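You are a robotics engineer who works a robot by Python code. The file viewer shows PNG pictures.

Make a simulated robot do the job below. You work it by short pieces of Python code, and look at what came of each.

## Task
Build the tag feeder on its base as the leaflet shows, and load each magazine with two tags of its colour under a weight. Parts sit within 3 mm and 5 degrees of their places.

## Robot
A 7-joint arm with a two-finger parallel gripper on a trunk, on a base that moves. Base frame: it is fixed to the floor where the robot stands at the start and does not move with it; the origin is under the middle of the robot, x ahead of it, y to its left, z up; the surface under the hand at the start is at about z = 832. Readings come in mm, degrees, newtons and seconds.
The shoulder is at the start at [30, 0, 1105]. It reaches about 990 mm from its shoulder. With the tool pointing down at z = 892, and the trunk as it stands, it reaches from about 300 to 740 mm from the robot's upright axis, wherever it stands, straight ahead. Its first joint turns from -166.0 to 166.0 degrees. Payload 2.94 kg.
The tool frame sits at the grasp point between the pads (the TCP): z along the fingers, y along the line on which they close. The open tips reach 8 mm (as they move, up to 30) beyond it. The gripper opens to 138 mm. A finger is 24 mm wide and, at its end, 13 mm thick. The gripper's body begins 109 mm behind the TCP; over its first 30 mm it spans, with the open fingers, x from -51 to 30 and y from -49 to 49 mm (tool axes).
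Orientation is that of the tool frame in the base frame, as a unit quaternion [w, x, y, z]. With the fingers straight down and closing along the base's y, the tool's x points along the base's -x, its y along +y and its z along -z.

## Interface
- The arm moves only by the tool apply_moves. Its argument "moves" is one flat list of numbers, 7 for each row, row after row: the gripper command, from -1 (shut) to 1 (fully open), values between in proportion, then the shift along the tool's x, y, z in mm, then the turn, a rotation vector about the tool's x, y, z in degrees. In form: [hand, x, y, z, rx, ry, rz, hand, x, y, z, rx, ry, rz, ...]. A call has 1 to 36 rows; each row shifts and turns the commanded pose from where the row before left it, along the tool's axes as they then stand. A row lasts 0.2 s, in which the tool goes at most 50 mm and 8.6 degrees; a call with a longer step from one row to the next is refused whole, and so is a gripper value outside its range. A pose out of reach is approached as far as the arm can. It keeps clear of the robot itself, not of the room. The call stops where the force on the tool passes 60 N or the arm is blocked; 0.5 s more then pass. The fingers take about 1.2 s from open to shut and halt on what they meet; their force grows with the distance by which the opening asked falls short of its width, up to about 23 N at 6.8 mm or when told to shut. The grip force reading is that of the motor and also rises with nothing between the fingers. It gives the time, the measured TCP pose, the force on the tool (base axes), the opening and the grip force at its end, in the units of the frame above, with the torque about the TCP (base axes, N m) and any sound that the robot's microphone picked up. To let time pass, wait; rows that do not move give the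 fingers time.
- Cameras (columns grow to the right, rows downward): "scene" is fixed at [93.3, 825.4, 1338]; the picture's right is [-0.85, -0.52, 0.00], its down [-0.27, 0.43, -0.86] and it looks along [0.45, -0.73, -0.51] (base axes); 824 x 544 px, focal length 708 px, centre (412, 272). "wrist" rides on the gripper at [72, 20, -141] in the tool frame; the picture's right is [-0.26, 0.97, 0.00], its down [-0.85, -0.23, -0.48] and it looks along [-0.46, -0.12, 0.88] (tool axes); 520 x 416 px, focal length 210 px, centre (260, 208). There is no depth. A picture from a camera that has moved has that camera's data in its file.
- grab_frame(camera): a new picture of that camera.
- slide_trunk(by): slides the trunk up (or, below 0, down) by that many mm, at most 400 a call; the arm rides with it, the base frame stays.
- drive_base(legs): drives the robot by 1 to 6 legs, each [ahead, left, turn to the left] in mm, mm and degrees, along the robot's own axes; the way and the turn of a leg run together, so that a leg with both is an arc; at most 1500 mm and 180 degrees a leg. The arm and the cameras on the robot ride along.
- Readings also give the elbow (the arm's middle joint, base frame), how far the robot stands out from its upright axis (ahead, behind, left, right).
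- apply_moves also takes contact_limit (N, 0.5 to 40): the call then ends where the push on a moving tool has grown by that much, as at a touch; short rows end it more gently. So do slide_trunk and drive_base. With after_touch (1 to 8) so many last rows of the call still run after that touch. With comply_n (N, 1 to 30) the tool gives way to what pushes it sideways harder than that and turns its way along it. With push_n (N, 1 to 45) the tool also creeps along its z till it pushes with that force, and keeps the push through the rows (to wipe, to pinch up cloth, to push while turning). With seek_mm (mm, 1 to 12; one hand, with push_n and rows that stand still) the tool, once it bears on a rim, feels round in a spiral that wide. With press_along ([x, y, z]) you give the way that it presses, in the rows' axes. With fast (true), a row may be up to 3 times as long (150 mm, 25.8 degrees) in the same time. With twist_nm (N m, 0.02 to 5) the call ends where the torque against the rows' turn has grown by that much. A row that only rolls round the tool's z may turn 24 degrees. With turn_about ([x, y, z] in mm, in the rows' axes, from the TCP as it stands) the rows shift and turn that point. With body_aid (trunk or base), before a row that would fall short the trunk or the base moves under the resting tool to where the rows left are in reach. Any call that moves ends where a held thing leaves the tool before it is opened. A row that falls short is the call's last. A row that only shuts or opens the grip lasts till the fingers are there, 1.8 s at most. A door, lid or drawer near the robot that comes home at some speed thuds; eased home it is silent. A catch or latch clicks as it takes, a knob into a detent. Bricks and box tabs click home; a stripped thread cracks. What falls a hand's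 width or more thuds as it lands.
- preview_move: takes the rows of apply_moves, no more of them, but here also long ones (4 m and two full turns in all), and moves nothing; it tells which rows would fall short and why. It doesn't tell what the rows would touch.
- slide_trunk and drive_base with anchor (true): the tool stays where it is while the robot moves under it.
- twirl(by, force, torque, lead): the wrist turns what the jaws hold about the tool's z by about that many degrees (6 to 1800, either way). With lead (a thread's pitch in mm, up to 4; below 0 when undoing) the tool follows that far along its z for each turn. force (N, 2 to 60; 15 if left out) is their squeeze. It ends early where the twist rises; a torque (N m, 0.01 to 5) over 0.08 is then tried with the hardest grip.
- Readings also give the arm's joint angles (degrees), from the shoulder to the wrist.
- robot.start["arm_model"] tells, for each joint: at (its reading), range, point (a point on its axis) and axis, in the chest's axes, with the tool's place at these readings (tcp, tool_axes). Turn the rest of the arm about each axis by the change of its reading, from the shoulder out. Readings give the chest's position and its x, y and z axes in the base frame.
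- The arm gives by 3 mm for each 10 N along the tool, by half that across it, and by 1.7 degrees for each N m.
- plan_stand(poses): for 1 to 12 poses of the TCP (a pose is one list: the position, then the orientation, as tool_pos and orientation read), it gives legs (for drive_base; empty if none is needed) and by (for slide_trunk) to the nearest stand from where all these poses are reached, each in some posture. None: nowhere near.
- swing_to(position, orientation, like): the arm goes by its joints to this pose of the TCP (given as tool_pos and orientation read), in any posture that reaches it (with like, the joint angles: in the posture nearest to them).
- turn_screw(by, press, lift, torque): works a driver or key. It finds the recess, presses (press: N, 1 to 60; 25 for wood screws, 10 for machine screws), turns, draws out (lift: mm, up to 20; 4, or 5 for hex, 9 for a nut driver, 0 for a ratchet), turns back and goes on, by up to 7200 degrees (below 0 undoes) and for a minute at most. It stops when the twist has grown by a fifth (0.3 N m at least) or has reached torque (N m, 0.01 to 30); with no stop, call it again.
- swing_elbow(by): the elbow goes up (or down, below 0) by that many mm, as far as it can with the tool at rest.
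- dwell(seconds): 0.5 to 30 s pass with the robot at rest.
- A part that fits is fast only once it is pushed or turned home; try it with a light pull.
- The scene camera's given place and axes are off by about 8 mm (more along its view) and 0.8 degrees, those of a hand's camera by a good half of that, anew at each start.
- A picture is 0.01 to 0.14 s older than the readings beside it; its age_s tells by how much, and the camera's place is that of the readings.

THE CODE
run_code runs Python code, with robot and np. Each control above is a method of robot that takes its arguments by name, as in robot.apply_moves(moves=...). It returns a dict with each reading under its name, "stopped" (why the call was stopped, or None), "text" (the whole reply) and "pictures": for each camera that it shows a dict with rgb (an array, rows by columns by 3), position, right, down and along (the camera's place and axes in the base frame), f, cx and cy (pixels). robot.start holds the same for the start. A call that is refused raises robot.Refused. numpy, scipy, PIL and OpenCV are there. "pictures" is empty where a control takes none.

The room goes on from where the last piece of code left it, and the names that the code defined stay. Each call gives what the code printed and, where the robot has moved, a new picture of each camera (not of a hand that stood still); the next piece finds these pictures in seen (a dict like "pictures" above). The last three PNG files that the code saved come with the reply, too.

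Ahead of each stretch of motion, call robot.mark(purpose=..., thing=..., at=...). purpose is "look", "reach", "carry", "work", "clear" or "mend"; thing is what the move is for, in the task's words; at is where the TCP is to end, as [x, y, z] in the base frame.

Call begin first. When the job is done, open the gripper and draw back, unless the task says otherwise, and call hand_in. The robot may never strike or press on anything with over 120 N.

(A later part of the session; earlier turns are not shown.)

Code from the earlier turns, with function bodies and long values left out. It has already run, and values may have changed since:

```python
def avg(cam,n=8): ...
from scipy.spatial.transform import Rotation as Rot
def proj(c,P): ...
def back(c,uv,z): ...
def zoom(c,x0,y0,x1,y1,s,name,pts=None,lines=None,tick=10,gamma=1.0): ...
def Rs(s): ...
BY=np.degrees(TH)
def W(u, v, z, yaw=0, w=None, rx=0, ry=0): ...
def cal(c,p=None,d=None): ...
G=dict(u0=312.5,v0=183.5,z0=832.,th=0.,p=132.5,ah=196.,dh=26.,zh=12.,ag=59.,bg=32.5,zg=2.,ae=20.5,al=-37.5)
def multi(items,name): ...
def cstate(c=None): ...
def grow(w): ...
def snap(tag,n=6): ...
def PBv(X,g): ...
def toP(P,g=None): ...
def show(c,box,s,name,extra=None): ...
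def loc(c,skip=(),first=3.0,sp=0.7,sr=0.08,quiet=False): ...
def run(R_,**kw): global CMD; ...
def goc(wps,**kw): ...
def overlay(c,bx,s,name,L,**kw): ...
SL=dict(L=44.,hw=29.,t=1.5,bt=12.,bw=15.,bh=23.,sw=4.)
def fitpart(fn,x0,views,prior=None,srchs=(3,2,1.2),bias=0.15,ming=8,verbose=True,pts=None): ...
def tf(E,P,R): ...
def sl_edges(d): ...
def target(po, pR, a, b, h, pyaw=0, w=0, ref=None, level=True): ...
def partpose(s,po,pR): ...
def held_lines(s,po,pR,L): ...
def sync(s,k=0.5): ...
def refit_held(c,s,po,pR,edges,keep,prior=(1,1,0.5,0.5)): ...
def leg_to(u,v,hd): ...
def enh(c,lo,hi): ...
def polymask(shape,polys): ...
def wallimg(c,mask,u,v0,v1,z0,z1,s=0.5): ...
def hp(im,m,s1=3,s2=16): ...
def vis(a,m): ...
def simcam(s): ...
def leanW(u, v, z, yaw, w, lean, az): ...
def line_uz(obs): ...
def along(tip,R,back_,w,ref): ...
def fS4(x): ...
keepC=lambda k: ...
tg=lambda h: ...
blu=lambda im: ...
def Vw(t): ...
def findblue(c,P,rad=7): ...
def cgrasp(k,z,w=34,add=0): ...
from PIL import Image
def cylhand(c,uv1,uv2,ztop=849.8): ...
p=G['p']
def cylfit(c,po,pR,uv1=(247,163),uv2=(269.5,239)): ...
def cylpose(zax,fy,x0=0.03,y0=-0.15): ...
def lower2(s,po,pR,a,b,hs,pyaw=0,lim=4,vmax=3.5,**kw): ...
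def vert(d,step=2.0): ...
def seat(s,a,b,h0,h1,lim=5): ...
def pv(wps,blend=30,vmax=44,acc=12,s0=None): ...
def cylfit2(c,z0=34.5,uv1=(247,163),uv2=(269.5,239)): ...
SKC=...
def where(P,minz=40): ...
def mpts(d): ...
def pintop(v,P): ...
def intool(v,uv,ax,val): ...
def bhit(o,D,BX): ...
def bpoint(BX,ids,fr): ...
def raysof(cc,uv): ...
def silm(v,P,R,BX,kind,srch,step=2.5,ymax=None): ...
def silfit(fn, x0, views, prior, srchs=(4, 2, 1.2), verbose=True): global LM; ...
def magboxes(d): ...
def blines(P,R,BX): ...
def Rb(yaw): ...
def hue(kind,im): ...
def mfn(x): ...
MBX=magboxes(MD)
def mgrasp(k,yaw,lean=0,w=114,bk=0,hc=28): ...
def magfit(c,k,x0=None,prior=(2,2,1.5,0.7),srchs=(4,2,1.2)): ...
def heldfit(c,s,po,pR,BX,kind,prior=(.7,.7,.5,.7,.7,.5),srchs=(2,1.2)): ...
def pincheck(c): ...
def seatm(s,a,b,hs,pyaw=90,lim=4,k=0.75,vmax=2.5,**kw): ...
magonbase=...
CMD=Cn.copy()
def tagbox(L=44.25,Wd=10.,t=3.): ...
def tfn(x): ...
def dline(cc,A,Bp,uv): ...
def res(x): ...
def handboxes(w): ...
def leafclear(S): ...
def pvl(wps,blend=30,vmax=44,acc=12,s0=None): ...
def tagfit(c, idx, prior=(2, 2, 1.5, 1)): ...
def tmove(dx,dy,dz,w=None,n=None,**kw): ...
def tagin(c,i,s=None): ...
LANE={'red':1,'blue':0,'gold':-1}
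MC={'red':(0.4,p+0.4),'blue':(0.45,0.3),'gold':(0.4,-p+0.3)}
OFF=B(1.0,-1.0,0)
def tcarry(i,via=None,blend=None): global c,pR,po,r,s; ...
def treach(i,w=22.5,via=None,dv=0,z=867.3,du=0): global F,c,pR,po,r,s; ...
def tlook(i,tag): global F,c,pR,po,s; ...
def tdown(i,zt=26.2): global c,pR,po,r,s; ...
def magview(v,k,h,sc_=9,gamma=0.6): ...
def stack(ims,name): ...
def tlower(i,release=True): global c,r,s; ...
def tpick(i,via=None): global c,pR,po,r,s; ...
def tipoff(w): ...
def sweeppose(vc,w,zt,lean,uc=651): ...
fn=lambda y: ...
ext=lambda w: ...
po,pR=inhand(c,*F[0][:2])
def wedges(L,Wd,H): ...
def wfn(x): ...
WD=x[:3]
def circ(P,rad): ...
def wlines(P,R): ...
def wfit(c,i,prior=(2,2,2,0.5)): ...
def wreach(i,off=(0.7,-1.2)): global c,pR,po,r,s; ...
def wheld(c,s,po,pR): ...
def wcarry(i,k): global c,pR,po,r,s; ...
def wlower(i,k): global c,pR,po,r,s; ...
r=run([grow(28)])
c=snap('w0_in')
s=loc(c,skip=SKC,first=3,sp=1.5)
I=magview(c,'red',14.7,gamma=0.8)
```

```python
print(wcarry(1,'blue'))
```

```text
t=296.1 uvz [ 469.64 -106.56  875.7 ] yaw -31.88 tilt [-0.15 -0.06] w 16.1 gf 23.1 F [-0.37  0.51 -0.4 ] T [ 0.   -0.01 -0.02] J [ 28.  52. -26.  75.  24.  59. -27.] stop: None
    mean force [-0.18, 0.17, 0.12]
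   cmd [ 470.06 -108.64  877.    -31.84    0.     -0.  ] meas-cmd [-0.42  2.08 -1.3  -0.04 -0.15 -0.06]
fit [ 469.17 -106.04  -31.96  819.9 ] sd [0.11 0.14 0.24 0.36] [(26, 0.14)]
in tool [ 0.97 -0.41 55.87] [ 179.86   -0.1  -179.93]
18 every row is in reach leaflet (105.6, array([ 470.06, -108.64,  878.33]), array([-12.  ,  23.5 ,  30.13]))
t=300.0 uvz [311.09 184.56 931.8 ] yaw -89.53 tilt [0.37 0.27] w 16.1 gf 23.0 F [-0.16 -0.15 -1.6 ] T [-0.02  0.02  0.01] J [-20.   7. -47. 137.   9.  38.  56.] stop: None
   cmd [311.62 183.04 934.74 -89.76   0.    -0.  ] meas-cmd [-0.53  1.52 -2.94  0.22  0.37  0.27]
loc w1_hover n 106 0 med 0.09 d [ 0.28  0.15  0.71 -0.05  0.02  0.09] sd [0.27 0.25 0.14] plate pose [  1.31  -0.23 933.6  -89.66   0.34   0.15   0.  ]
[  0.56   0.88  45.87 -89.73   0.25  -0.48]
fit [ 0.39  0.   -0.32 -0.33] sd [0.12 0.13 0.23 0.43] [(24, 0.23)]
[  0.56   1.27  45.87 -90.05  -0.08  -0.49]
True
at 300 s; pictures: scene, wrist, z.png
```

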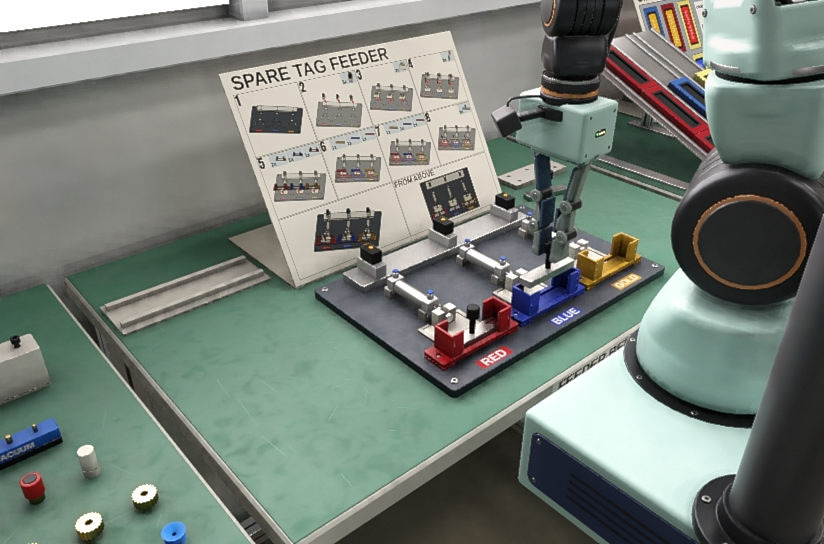

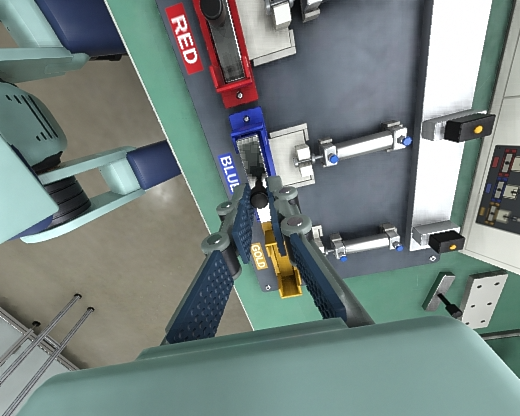

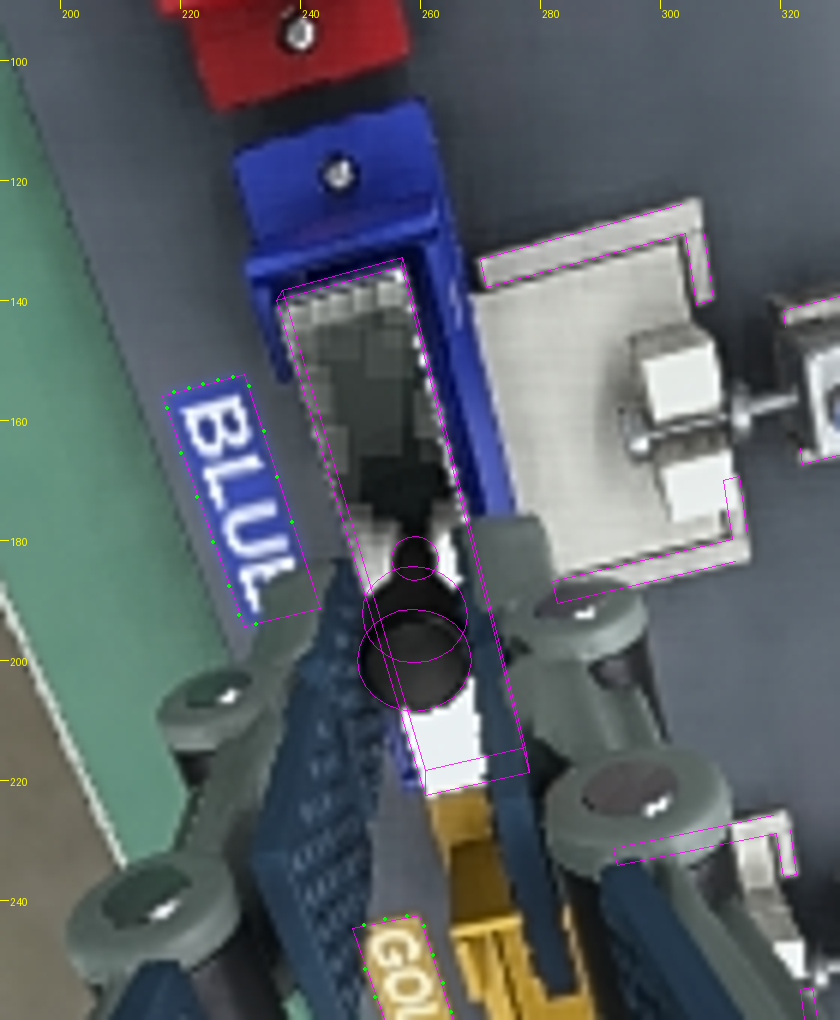

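```python
MC['blue']=(0.2,0.3); wlower(1,'blue'); MC['blue']=(0.45,0.3)
```

```text
shift [-0.45 -0.77]
t=302.9 uvz [311.76 183.09 893.4 ] yaw -89.53 tilt [0.21 0.3 ] w 16.1 gf 22.5 F [-1.32  0.22 -0.3 ] T [0.05 0.01 0.03] J [-14.  15. -42. 139.  19.  32.  46.] stop: stopped in row 12: the force on the tool changed by as much as was asked; the commanded pose now lies on the row's line, as far along as the tool got
   cmd [311.44 182.16 893.7  -89.72   0.    -0.  ] meas-cmd [ 0.32  0.93 -0.3   0.18  0.21  0.3 ]
loc w1_set n 98 0 med 0.13 d [ 0.21  1.24  0.31 -0.12  0.08  0.09] sd [0.26 0.21 0.15] plate pose [  1.71  -0.77 893.65 -89.61   0.3    0.13   0.  ]
[  1.01   0.7    5.92 -90.    -0.11  -0.44]
fit [ 1.54  0.29 -0.21  2.29] sd [0.12 0.1  0.21 0.4 ] [(26, 0.08)]
[  1.29   2.24   5.92 -90.23   2.18  -0.44]
at 303 s; pictures: scene, wrist, z.png
```

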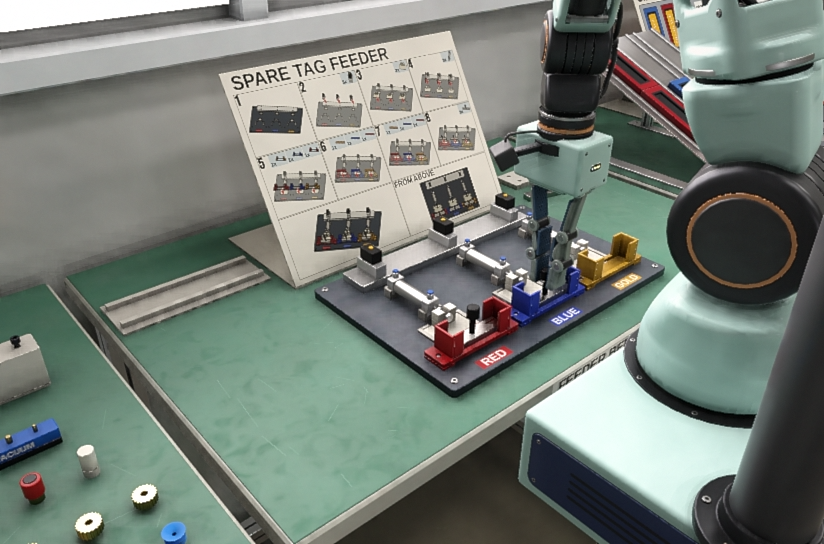

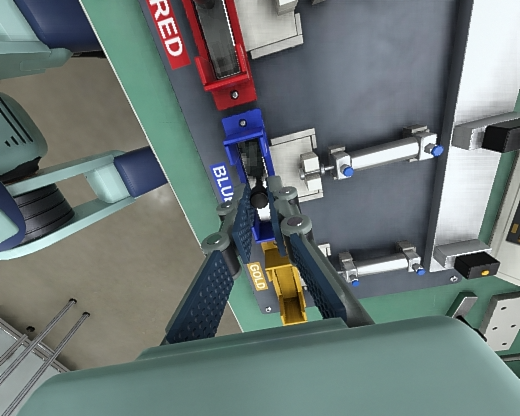

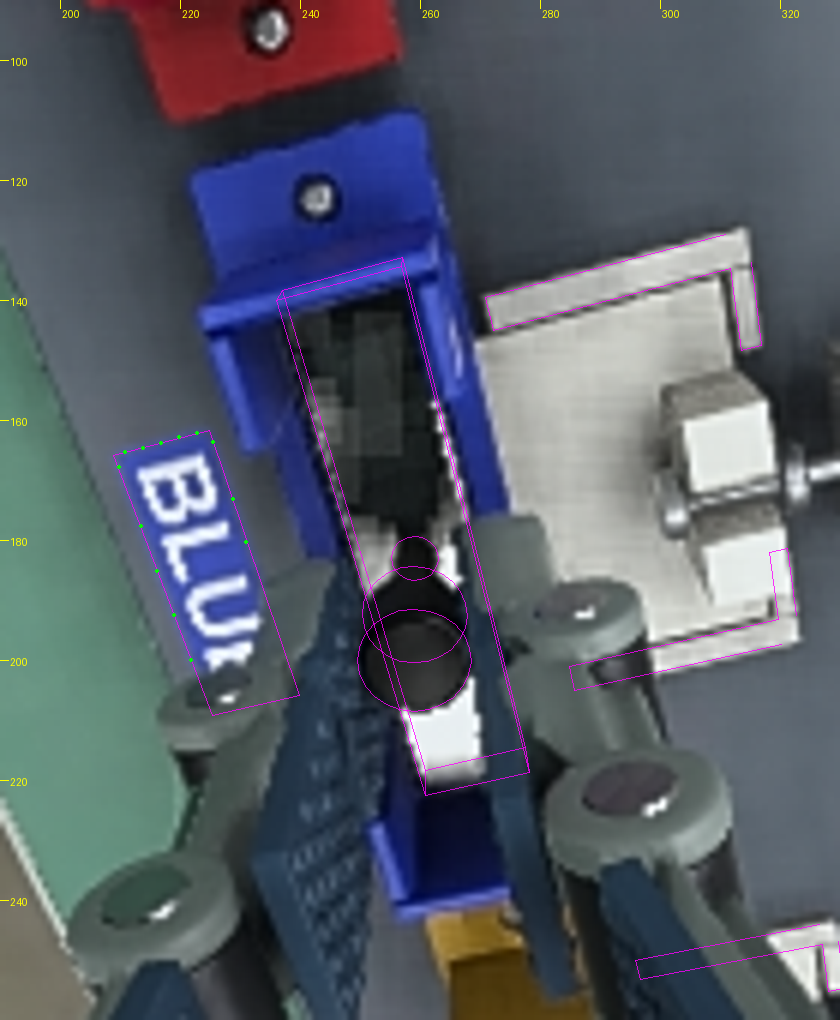

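```python
robot.mark(purpose='clear',thing='weight',at=[float(x) for x in s[:3]+[0,0,55]])
r=run([grow(28)]); c=snap('w1_in'); s=loc(c,skip=SKC,first=3,sp=1.5)
I=magview(c,'blue',14.5,gamma=0.8); I.save('z2.png')
print(wreach(2,off=(0.3,-1.5)))
```

```text
t=303.5 uvz [311.76 183.09 893.4 ] yaw -89.53 tilt [0.21 0.3 ] w 28.5 gf 0.1 F [ 0.3   0.72 -0.3 ] T [-0.01 -0.01 -0.01] J [-14.  15. -42. 139.  19.  32.  46.] stop: None
    mean force [0.27, 0.09, -0.06]
   cmd [311.44 182.16 893.7  -89.72   0.    -0.  ] meas-cmd [ 0.32  0.93 -0.3   0.18  0.21  0.3 ]
loc w1_in n 98 0 med 0.13 d [ 0.19  1.26  0.28 -0.12  0.07  0.09] sd [0.26 0.21 0.15] plate pose [  1.69  -0.77 893.62 -89.61   0.28   0.13  28.  ]
15 every row is in reach leaflet (44.8, array([ 549.73, -106.16,  877.  ]), array([ 100.,   45., -120.]))
t=307.0 uvz [ 552.3  -104.28  875.9 ] yaw -102.95 tilt [0.08 0.31] w 28.5 gf 0.0 F [-0.59 -0.81  0.5 ] T [-0.02  0.    0.02] J [ 24.  64. -35.  53.  33.  71.  50.] stop: None
   cmd [ 549.73 -106.16  877.   -103.3    -0.      0.  ] meas-cmd [ 2.56  1.88 -1.1   0.34  0.08  0.31]
fit [ 549.26 -104.41 -103.58  819.6 ] sd [0.15 0.32 0.19 0.5 ] [(34, 0.19)]
in tool [-1.35 -2.51 56.16] [-179.88    0.29 -179.4 ]
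True
at 307 s; pictures: scene, wrist, z2.png, z.png
```

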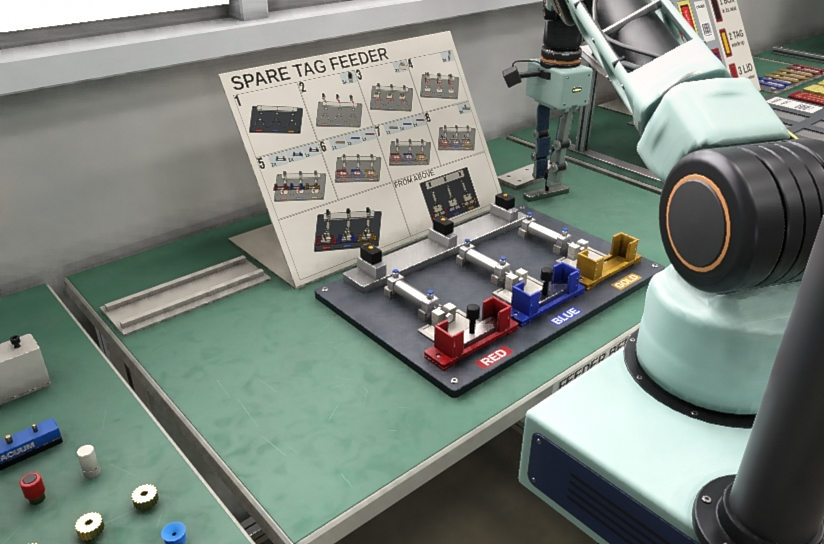

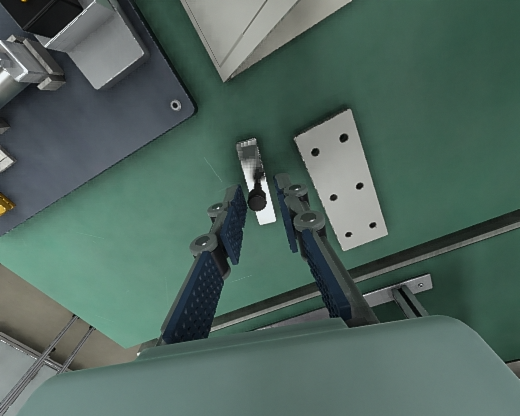

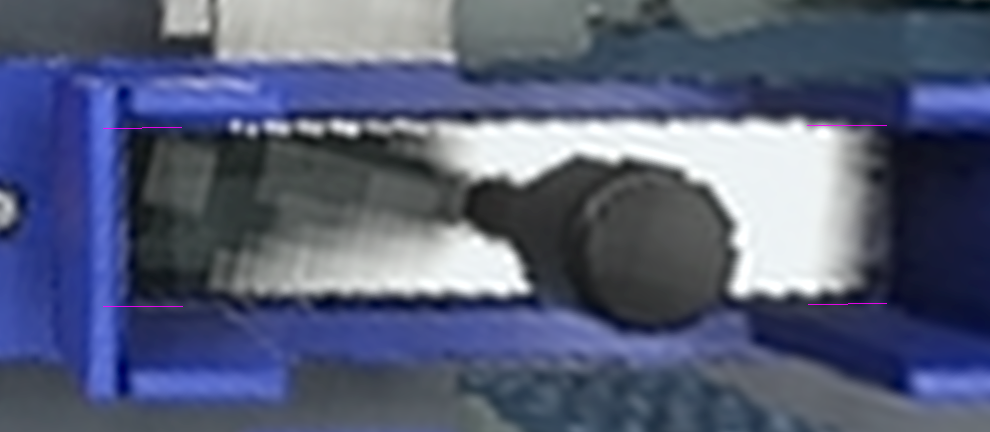

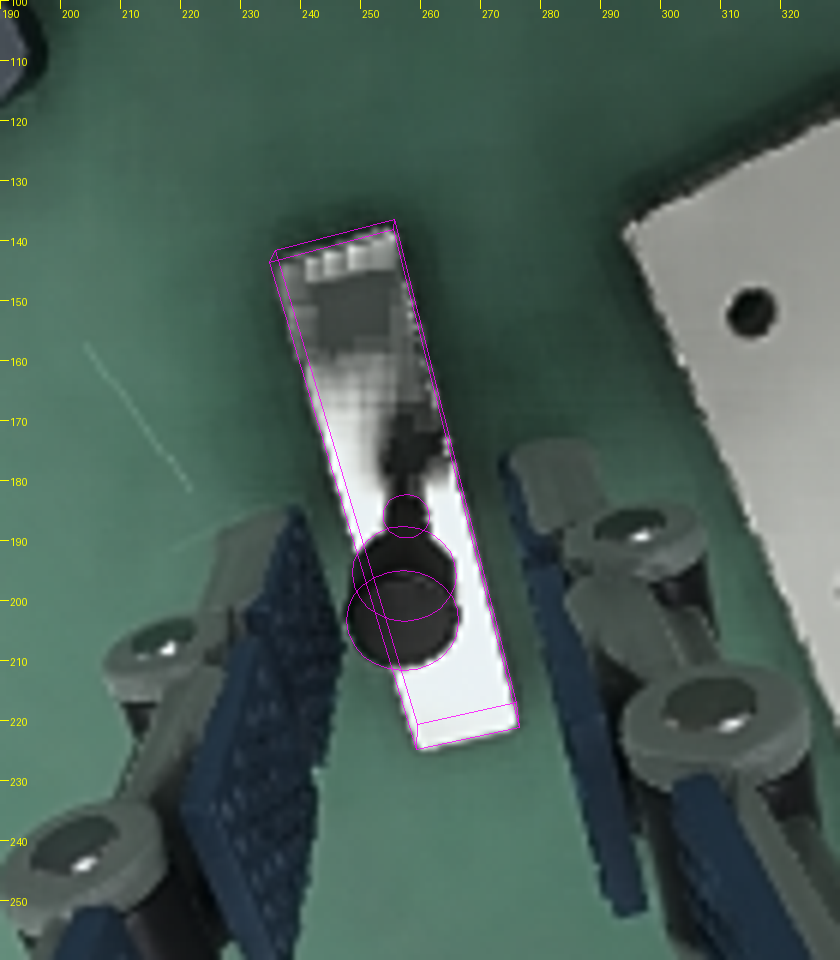

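```python
r=run([[24/69-1,-0.8,-1.8,0,0,0,0]])
print(wcarry(2,'gold'))
```

```text
t=307.5 uvz [ 548.98 -104.05  874.1 ] yaw -102.95 tilt [0.08 0.31] w 23.5 gf 0.0 F [-0.6  -0.08 -0.1 ] T [-0.05  0.02 -0.02] J [ 24.  64. -35.  53.  33.  71.  50.] stop: None
   cmd [ 547.8  -106.52  877.   -103.3    -0.      0.  ] meas-cmd [ 1.18  2.47 -2.9   0.34  0.08  0.31]
t=308.5 uvz [ 548.98 -104.05  874.  ] yaw -102.95 tilt [0.08 0.31] w 16.1 gf 22.7 F [-0.07 -0.44 -0.3 ] T [-0.01  0.01  0.  ] J [ 24.  64. -35.  53.  33.  71.  50.] stop: None
    mean force [0.03, 0.14, 0.24]
   cmd [ 547.8  -106.52  877.   -103.3    -0.      0.  ] meas-cmd [ 1.18  2.47 -3.    0.34  0.08  0.31]
fit [ 548.53 -103.85 -103.33  819.77] sd [0.15 0.2  0.23 0.38] [(26, 0.23)]
in tool [-0.05 -0.3  55.31] [-179.87    0.27 -179.62]
16 every row is in reach leaflet (47.1, array([ 547.8 , -106.52,  878.39]), array([ 100.,   45., -120.]))
t=312.2 uvz [313.53  53.98 933.7 ] yaw -89.12 tilt [0.02 0.16] w 16.1 gf 22.3 F [ 0.05  1.17 -1.6 ] T [ 0.03 -0.01  0.01] J [  4.  19. -44. 124.  20.  44.  28.] stop: None
   cmd [311.86  52.03 934.18 -89.45  -0.     0.  ] meas-cmd [ 1.67  1.95 -0.48  0.33  0.02  0.16]
loc w2_hover n 101 0 med 0.11 d [-0.12  0.18  0.64 -0.02  0.06 -0.07] sd [0.35 0.31 0.16] plate pose [   2.21 -131.46  934.65  -89.38    0.02    0.11    0.  ]
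[   1.88 -131.4    47.47  -89.76   -0.16    0.11]
fit [-0.45 -0.12 -0.61  2.28] sd [0.11 0.12 0.19 0.34] [(25, 0.09)]
[   1.77 -131.85   47.47  -90.37    2.12    0.1 ]
True
at 312 s; pictures: scene, wrist, z.png
```

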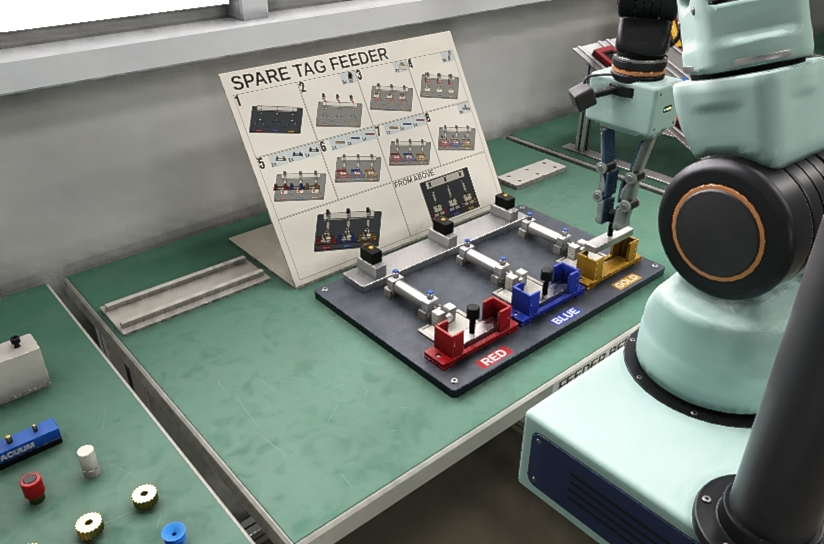

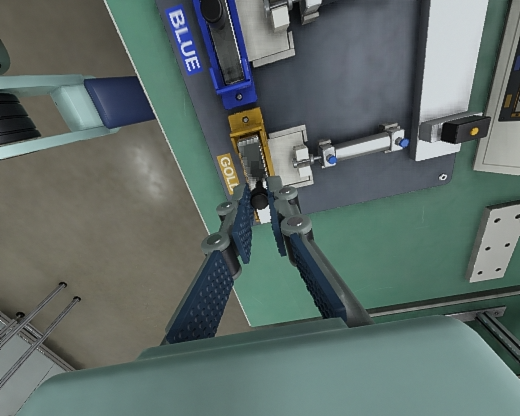

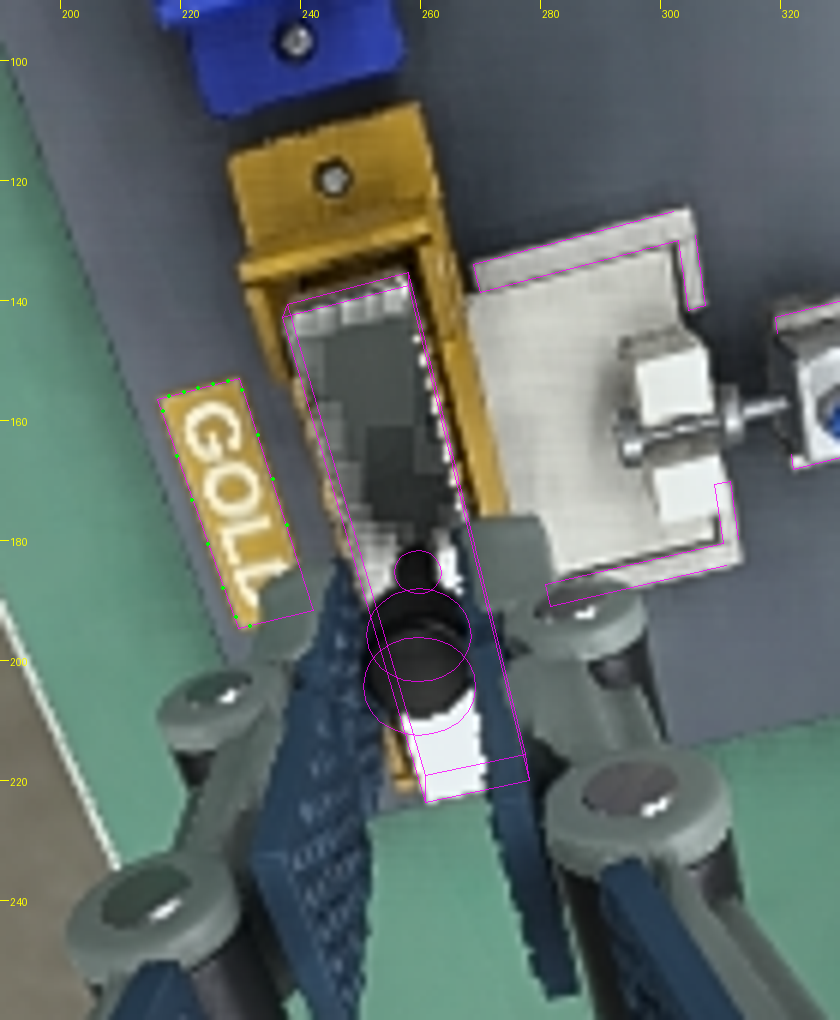

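```python
po=np.array([0.0,-0.35,55.31]); pR=Rot.from_euler('xyz',[-179.87,0.27,-179.4],degrees=True); print(partpose(s,po,pR))
wlower(2,'gold')
```

```text
[   1.84 -131.35   47.47  -89.98   -0.16    0.11]
shift [-1.31 -0.31]
t=315.0 uvz [309.78  52.91 892.6 ] yaw -89.12 tilt [-0.07  0.09] w 16.1 gf 22.7 F [-0.42 -0.66 -0.2 ] T [ 0.   -0.01  0.  ] J [  9.  24. -40. 126.  26.  38.  23.] stop: stopped in row 12: the force on the tool changed by as much as was asked; the commanded pose now lies on the row's line, as far along as the tool got
   cmd [310.57  51.64 892.9  -89.46  -0.     0.  ] meas-cmd [-0.79  1.27 -0.3   0.34 -0.07  0.09]
loc w2_set n 84 0 med 0.12 d [ 0.82 -0.43  0.7  -0.01  0.02 -0.05] sd [0.29 0.23 0.15] plate pose [   0.09 -131.41  893.97  -89.39   -0.      0.12    0.  ]
[  -0.25 -131.3     6.79  -89.99   -0.15    0.13]
fit [ 1.4   0.08 -0.18 -0.01] sd [0.27 0.1  0.25 0.97] [(19, 0.08)]
[  -0.19 -129.9     6.79  -90.17   -0.15    0.13]
at 315 s; pictures: scene, wrist, z.png
```

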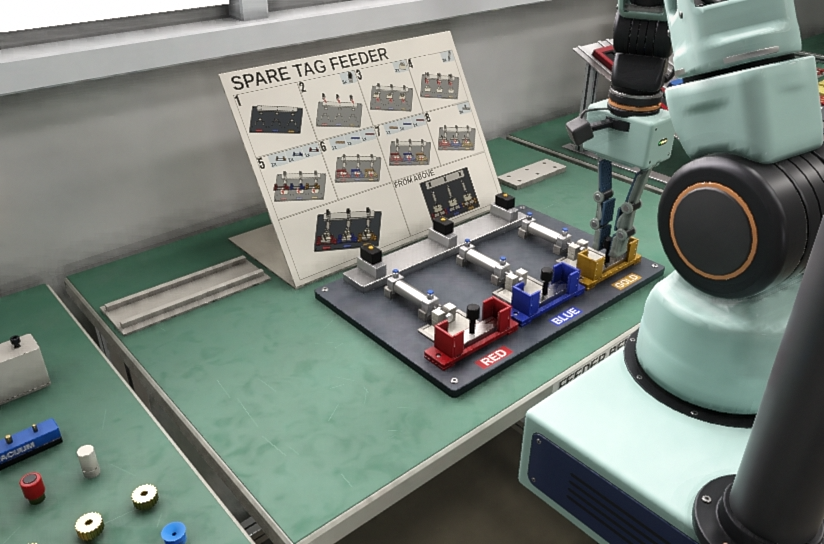

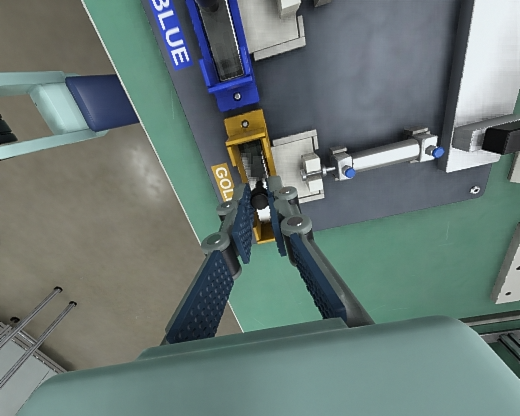

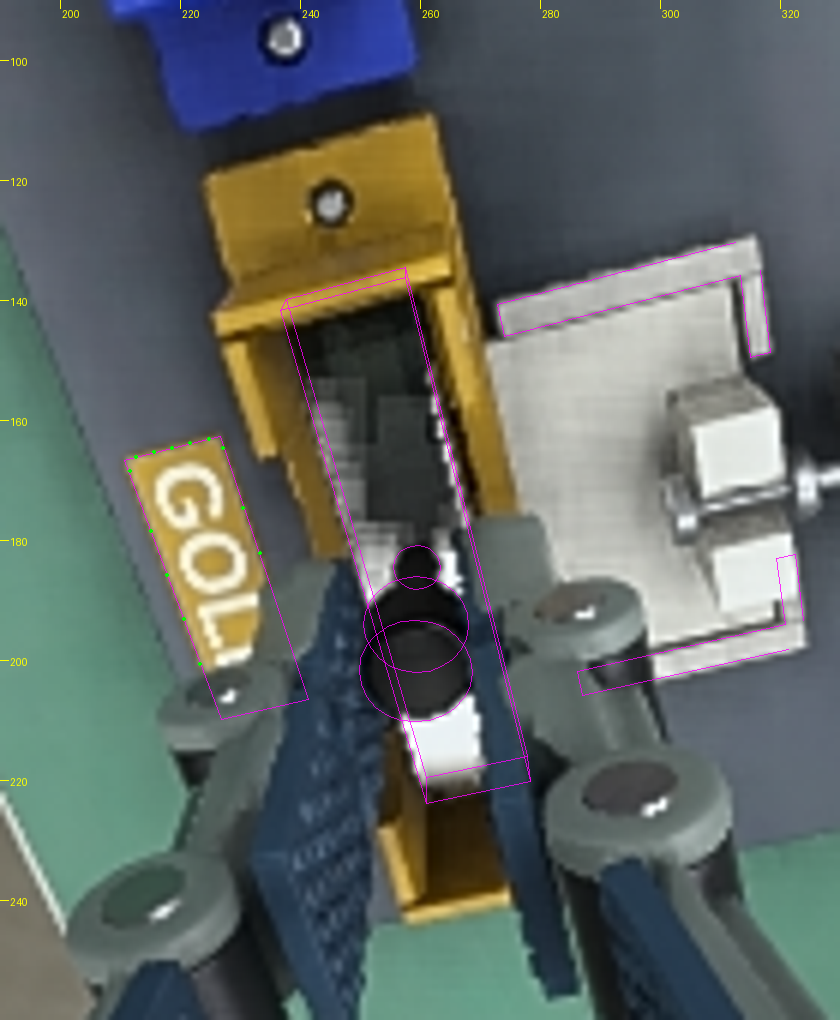

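```python
a0=CMD.copy(); a0[2]=965; a0[6]=30
E=W(345,150,1030,-89.5,138)
robot.mark(purpose='clear',thing='weight',at=[float(x) for x in E[:3]])
if pvl([a0,E],[25],s0=np.r_[CMD[:6],30]):
    r=run([grow(30)]); c=snap('w2_in'); s=loc(c,skip=SKC,first=3,sp=1.5); magview(c,'gold',14.7,gamma=0.8).save('z3.png')
    r=goc([a0,E],blend=[25],vmax=40,acc=12)
    c=snap('final'); s=loc(c,skip=SKC,first=4,sp=1.5)
    Image.fromarray(c['rgb']).resize((1300,1040),Image.LANCZOS).save('z1.png')
    sc=avg('scene'); zoom(sc,310,185,670,400,4,'z2.png',tick=0)
```

```text
9 every row is in reach leaflet (219.2, array([ 345.,  150., 1030.]), array([-12. ,  82.5,   8.1]))
t=315.6 uvz [309.73  53.74 892.2 ] yaw -89.12 tilt [-0.07  0.09] w 29.5 gf 0.1 F [-0.53 -1.   -0.4 ] T [-0.02 -0.02 -0.02] J [  9.  24. -40. 126.  26.  38.  23.] stop: None
    mean force [0.23, -0.3, 0.05]
   cmd [310.57  51.64 892.9  -89.46  -0.     0.  ] meas-cmd [-0.83  2.1  -0.7   0.34 -0.07  0.09]
loc w2_in n 82 0 med 0.12 d [ 0.47 -0.28  1.21 -0.01  0.02 -0.06] sd [0.29 0.24 0.16] plate pose [  -0.62 -130.79  893.91  -89.39   -0.03    0.13   30.  ]
t=317.6 uvz [ 346.05  151.35 1029.3 ] yaw -89.37 tilt [ 0.11 -0.34] w 138.1 gf 0.0 F [0.35 0.21 0.1 ] T [-0.02  0.02  0.03] J [-15.   1. -43. 122.   0.  57.  62.] stop: None
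   cmd [ 345.   150.  1030.   -89.5    0.    -0. ] meas-cmd [ 1.05  1.35 -0.7   0.13  0.11 -0.34]
loc final n 95 0 med 0.14 d [-0.01 -0.29  1.23 -0.01  0.   -0.01] sd [0.45 0.45 0.18] plate pose [  35.85  -33.52 1031.23  -89.52    0.1    -0.36  138.  ]
at 318 s; pictures: scene, wrist, z3.png, z1.png, z2.png
```

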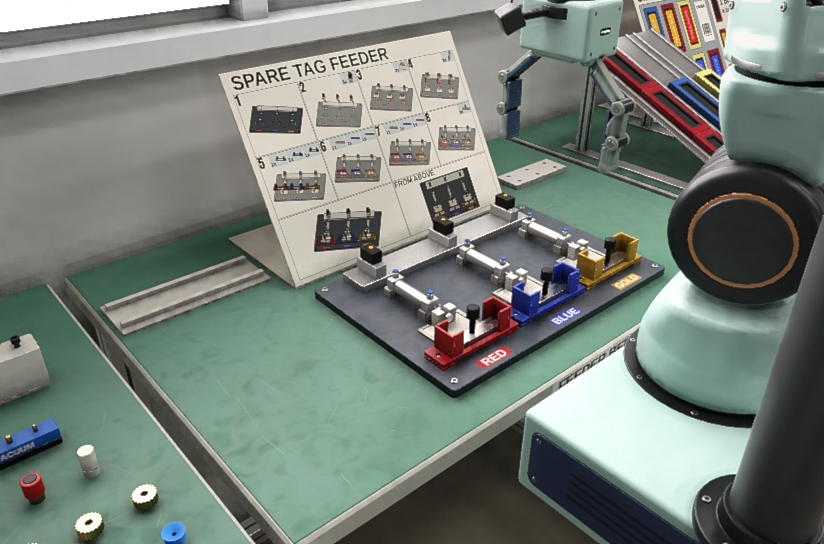

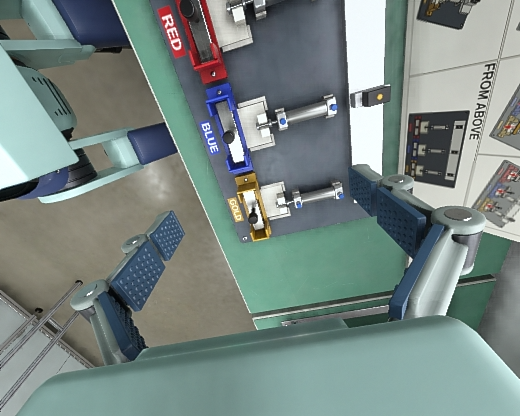

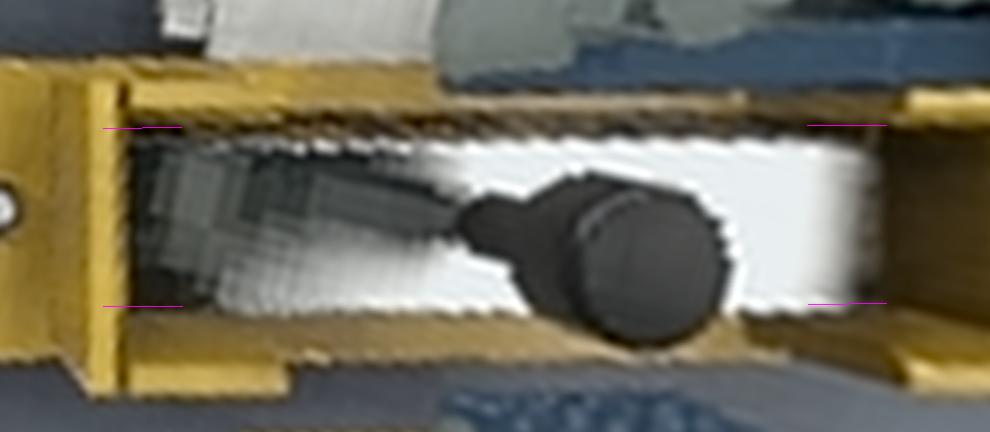

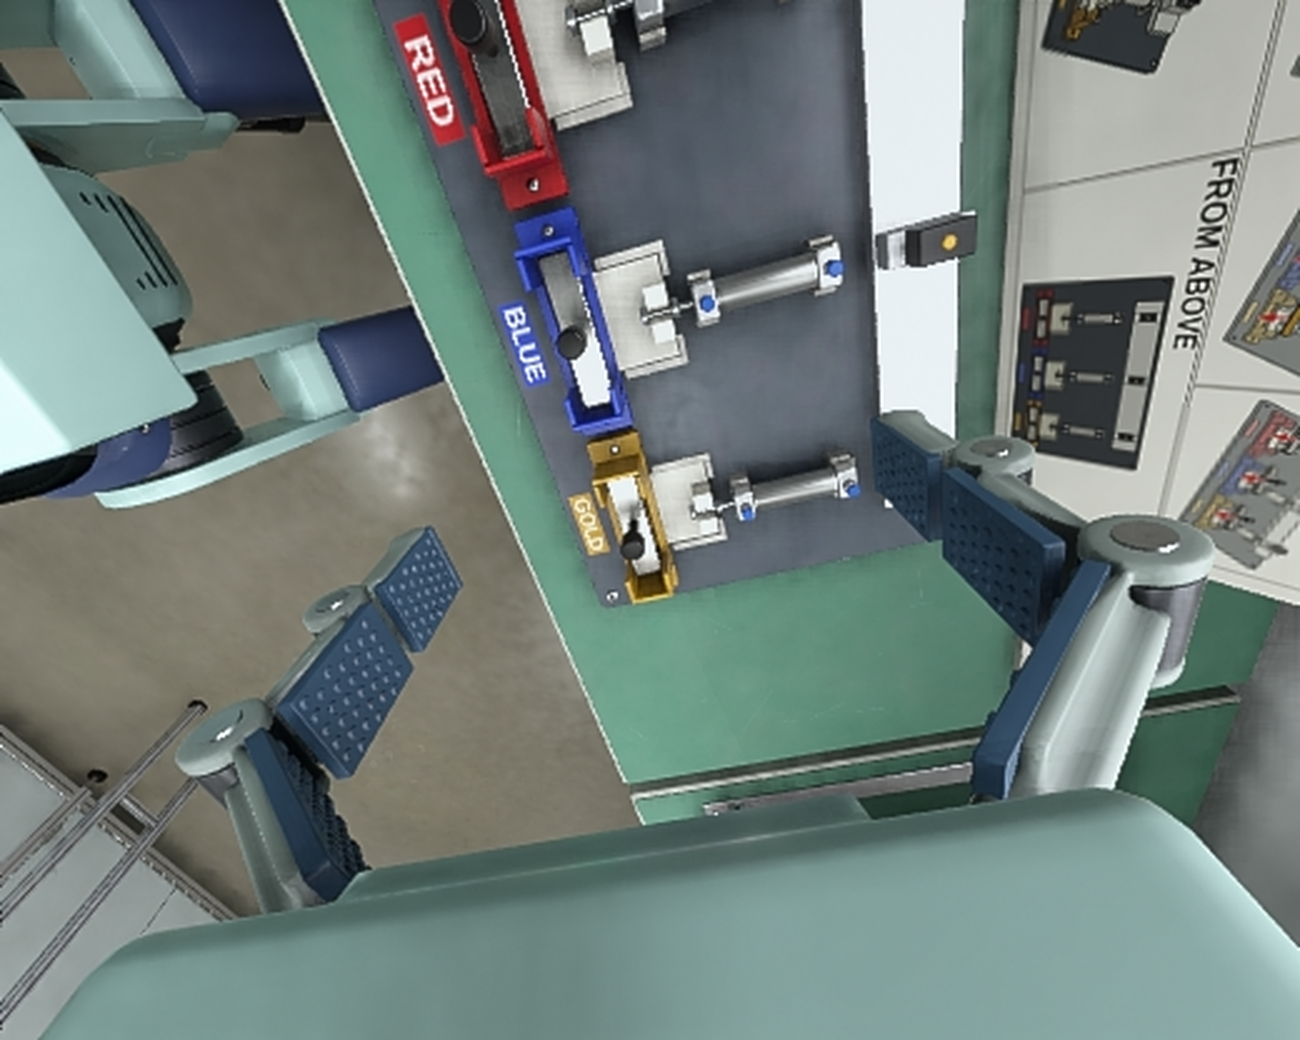

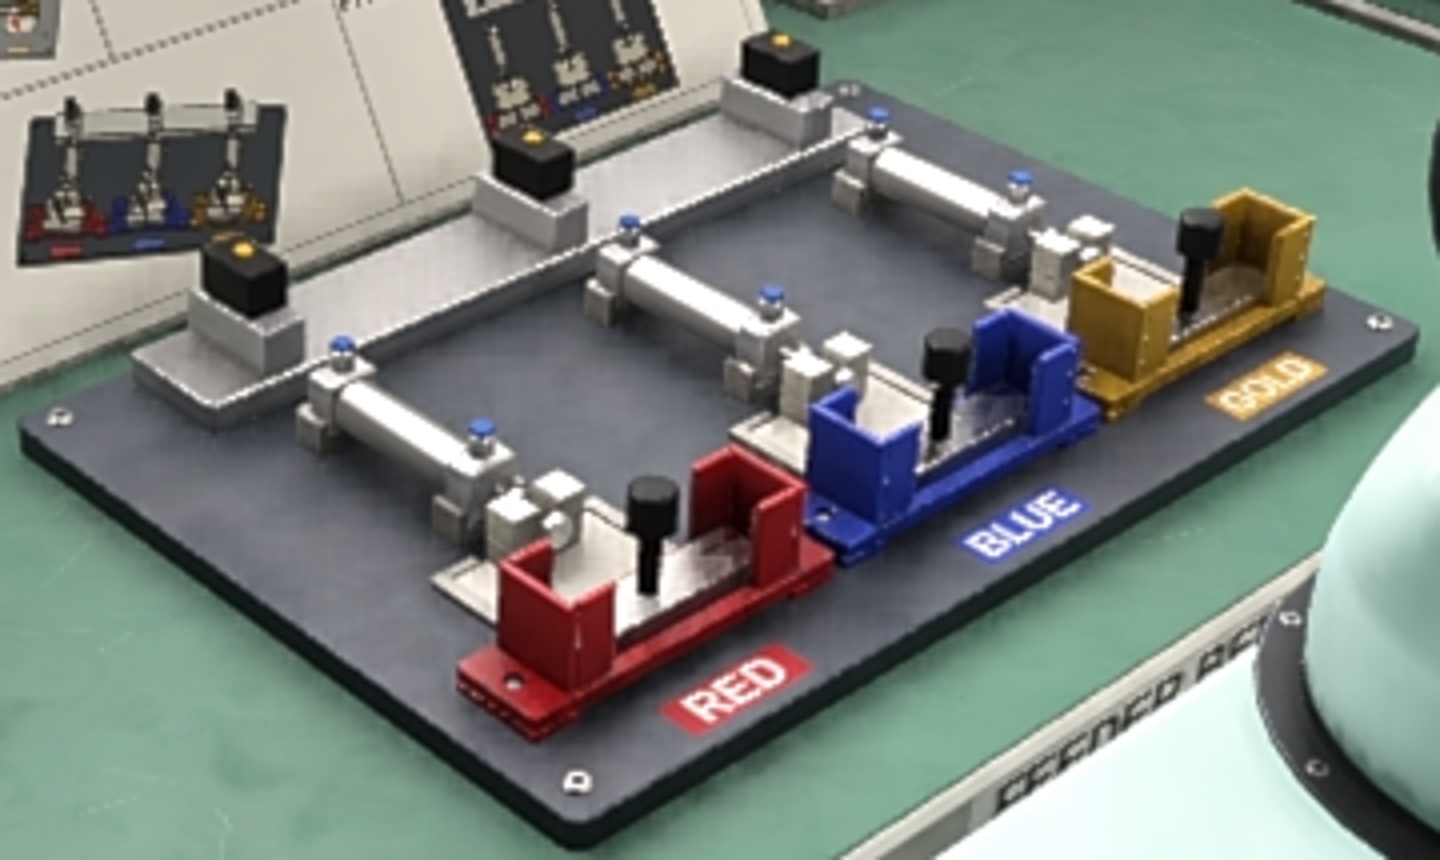

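```python
KH=6.3+46
def knob(v,k):
    P=PBv([0.6,LANE[k]*p,KH],G); return P,proj(cal(v),P)
its=[]
for t,k in[('w0_in','red'),('w1_in','blue'),('w2_in','gold'),('final','red'),('final','blue'),('final','gold')]:
    v=Vw(t); P,uv=knob(v,k); x0,y0=int(uv[0])-16,max(0,int(uv[1])-16)
    its.append((v,x0,y0,x0+32,y0+32,7,dict(lines=[proj(cal(v),circ(P,8)),proj(cal(v),circ(P,11))],gamma=0.55,tick=0)))
multi(its,'z1.png')
for k in LANE:
    for t in['final','w1_hover','w2_hover','w0_hover']:
        v=Vw(t); o=[]
        for a_ in(76.7,144.7):
            P=PBv([a_,LANE[k]*p,36.3],G); q=findblue(v,P)
            if q is not None and q[1]<300: o.append(np.round(toP(back(cal(v),q,P[2]))[:2]-[a_,LANE[k]*p],1))
        if len(o)==2: print('cylinder',k,t,o)
for k in['blue','gold']: magonbase(c,LANE[k],k)
magonbase(Vw('w0_in'),1,'red')
for k,t in[('red','w0_in'),('blue','w1_in'),('gold','w2_in')]:
    fn=lambda x:tf(sl_edges(SL),PBv([x[0],LANE[k]*p+x[1],0],G),Rb(G['th']+x[2]))
    print('slider',k); fitpart(fn,[56,0,0],[(Vw(t),lambda key:key[0]=='b'),(Vw(t.replace('_in','_hover')),lambda key:key[0]=='b')],prior=[2,1,2])
```

```text
cylinder red w0_hover [array([-0.2,  0.2]), array([-0.1,  0.2])]
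cylinder blue final [array([-0. ,  0.1]), array([-0.2,  0.4])]
cylinder blue w1_hover [array([-0.1,  0.2]), array([0.1, 0.3])]
cylinder blue w0_hover [array([-0.1,  0. ]), array([-0., -0.])]
cylinder gold final [array([-0. ,  0.1]), array([0.2, 0.1])]
cylinder gold w1_hover [array([0. , 0.2]), array([-0.1,  0.3])]
cylinder gold w2_hover [array([0.1, 0.3]), array([-0.1,  0.2])]
fit [ 0.95  0.11  1.55 -0.02] 
 sd [0.15 0.1  0.6  0.18] [('final', 87, 0.37)]
fit [ 1.7   0.7   8.44 -0.19] 
 sd [0.37 0.66 1.73 0.25] [('final', 56, 0.33)]
fit [-0.25  0.62  0.34 -0.38] 
 sd [0.08 0.09 0.22 0.11] [('w0_in', 95, 0.35)]
slider red
fit [57.18 -0.08  0.05] sd [0.07 0.07 0.35] [(31, 0.09), (26, 0.17)]
slider blue
fit [56.34 -0.25  0.67] sd [0.06 0.07 0.34] [(31, 0.06), (26, 0.15)]
slider gold
fit [56.17  0.07  0.25] sd [0.07 0.07 0.36] [(31, 0.11), (26, 0.12)]
at 318 s; pictures: z1.png
```

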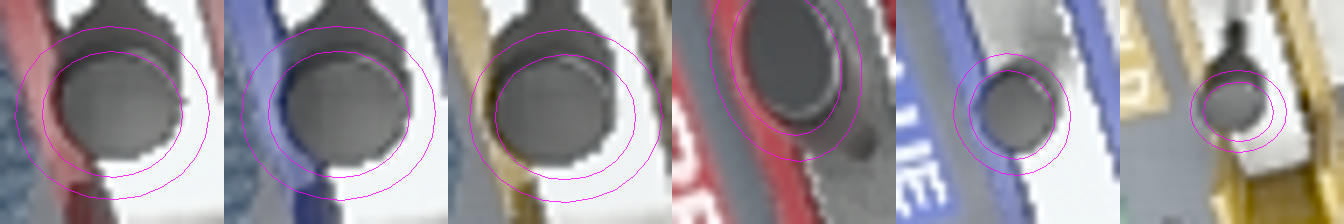

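```python
for t in['w2_in','w2_set','w2_hover']: magonbase(Vw(t),-1,'gold')
L=sum([blines(PBv([0.6,LANE[k]*p,0],G),Rb(90+G['th']),MBX[[0,1,2,5,6,7]]) for k in LANE],[])
I1=overlay(c,(215,130,295,250),7,'z.png',L,tick=0); I2=overlay(sc,(500,220,660,335),7,'z.png',L,tick=0)
O=Image.new('RGB',(1680,840)); O.paste(I1,(0,0)); O.paste(I2,(560,0)); O.save('z.png')
```

```text
fit [ 0.23  0.38  0.13 -0.11] 
 sd [0.06 0.09 0.21 0.07] [('w2_in', 81, 0.1)]
fit [ 1.47  0.64  6.96 -0.33] 
 sd [0.1  0.08 0.5  0.11] [('w2_set', 69, 0.18)]
fit [ 1.6   0.81  8.86 -0.21] 
 sd [0.12 0.11 0.87 0.14] [('w2_hover', 52, 0.17)]
at 318 s; pictures: z.png
```

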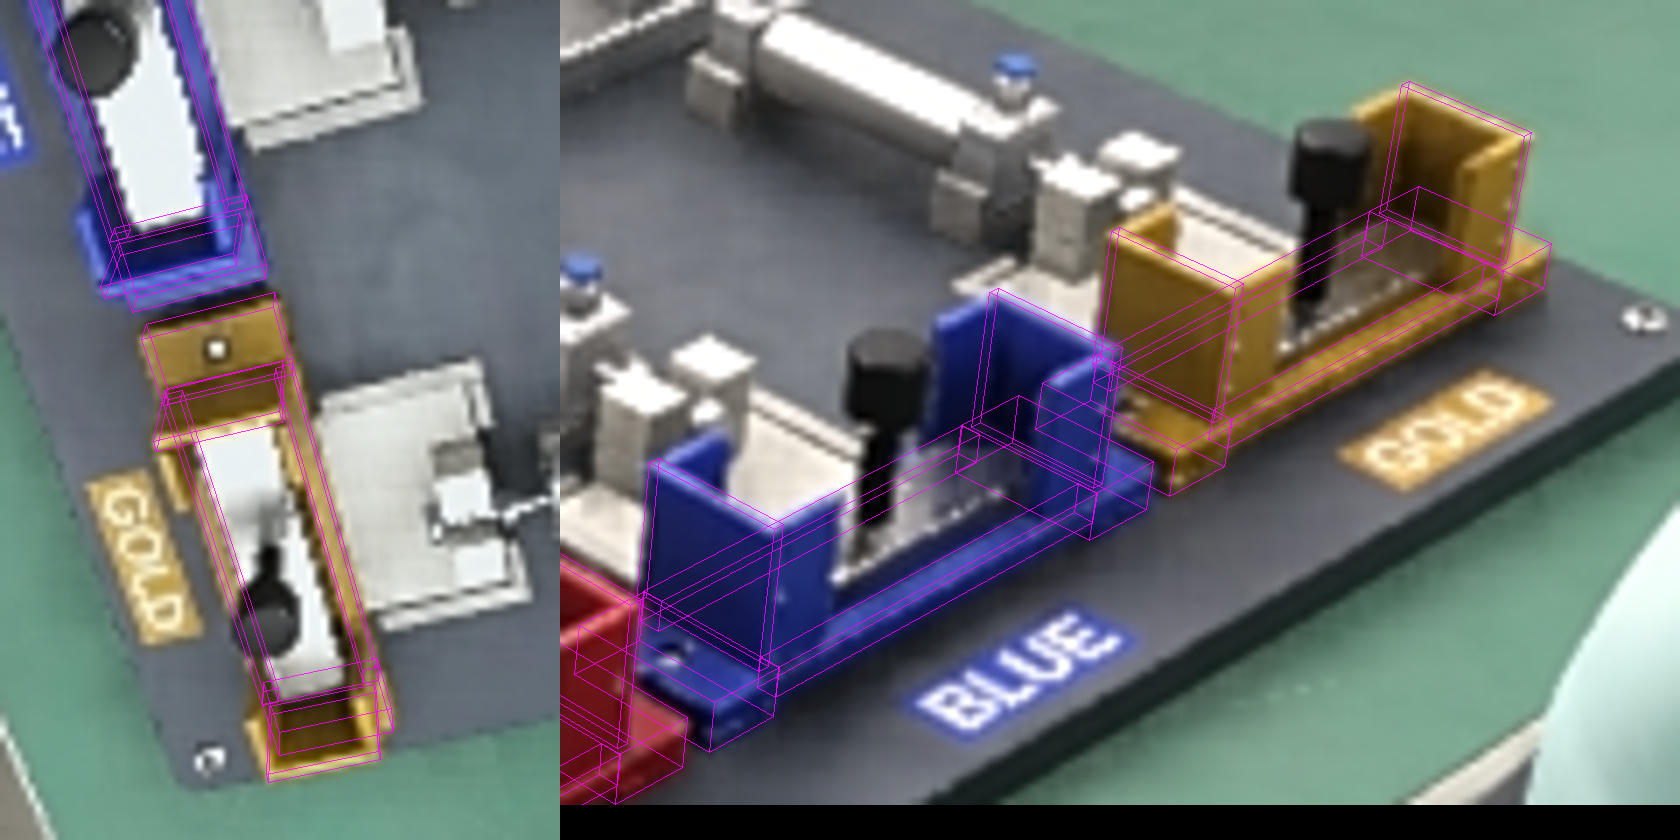

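Request:
hand_in()

```text
Handed in.
```

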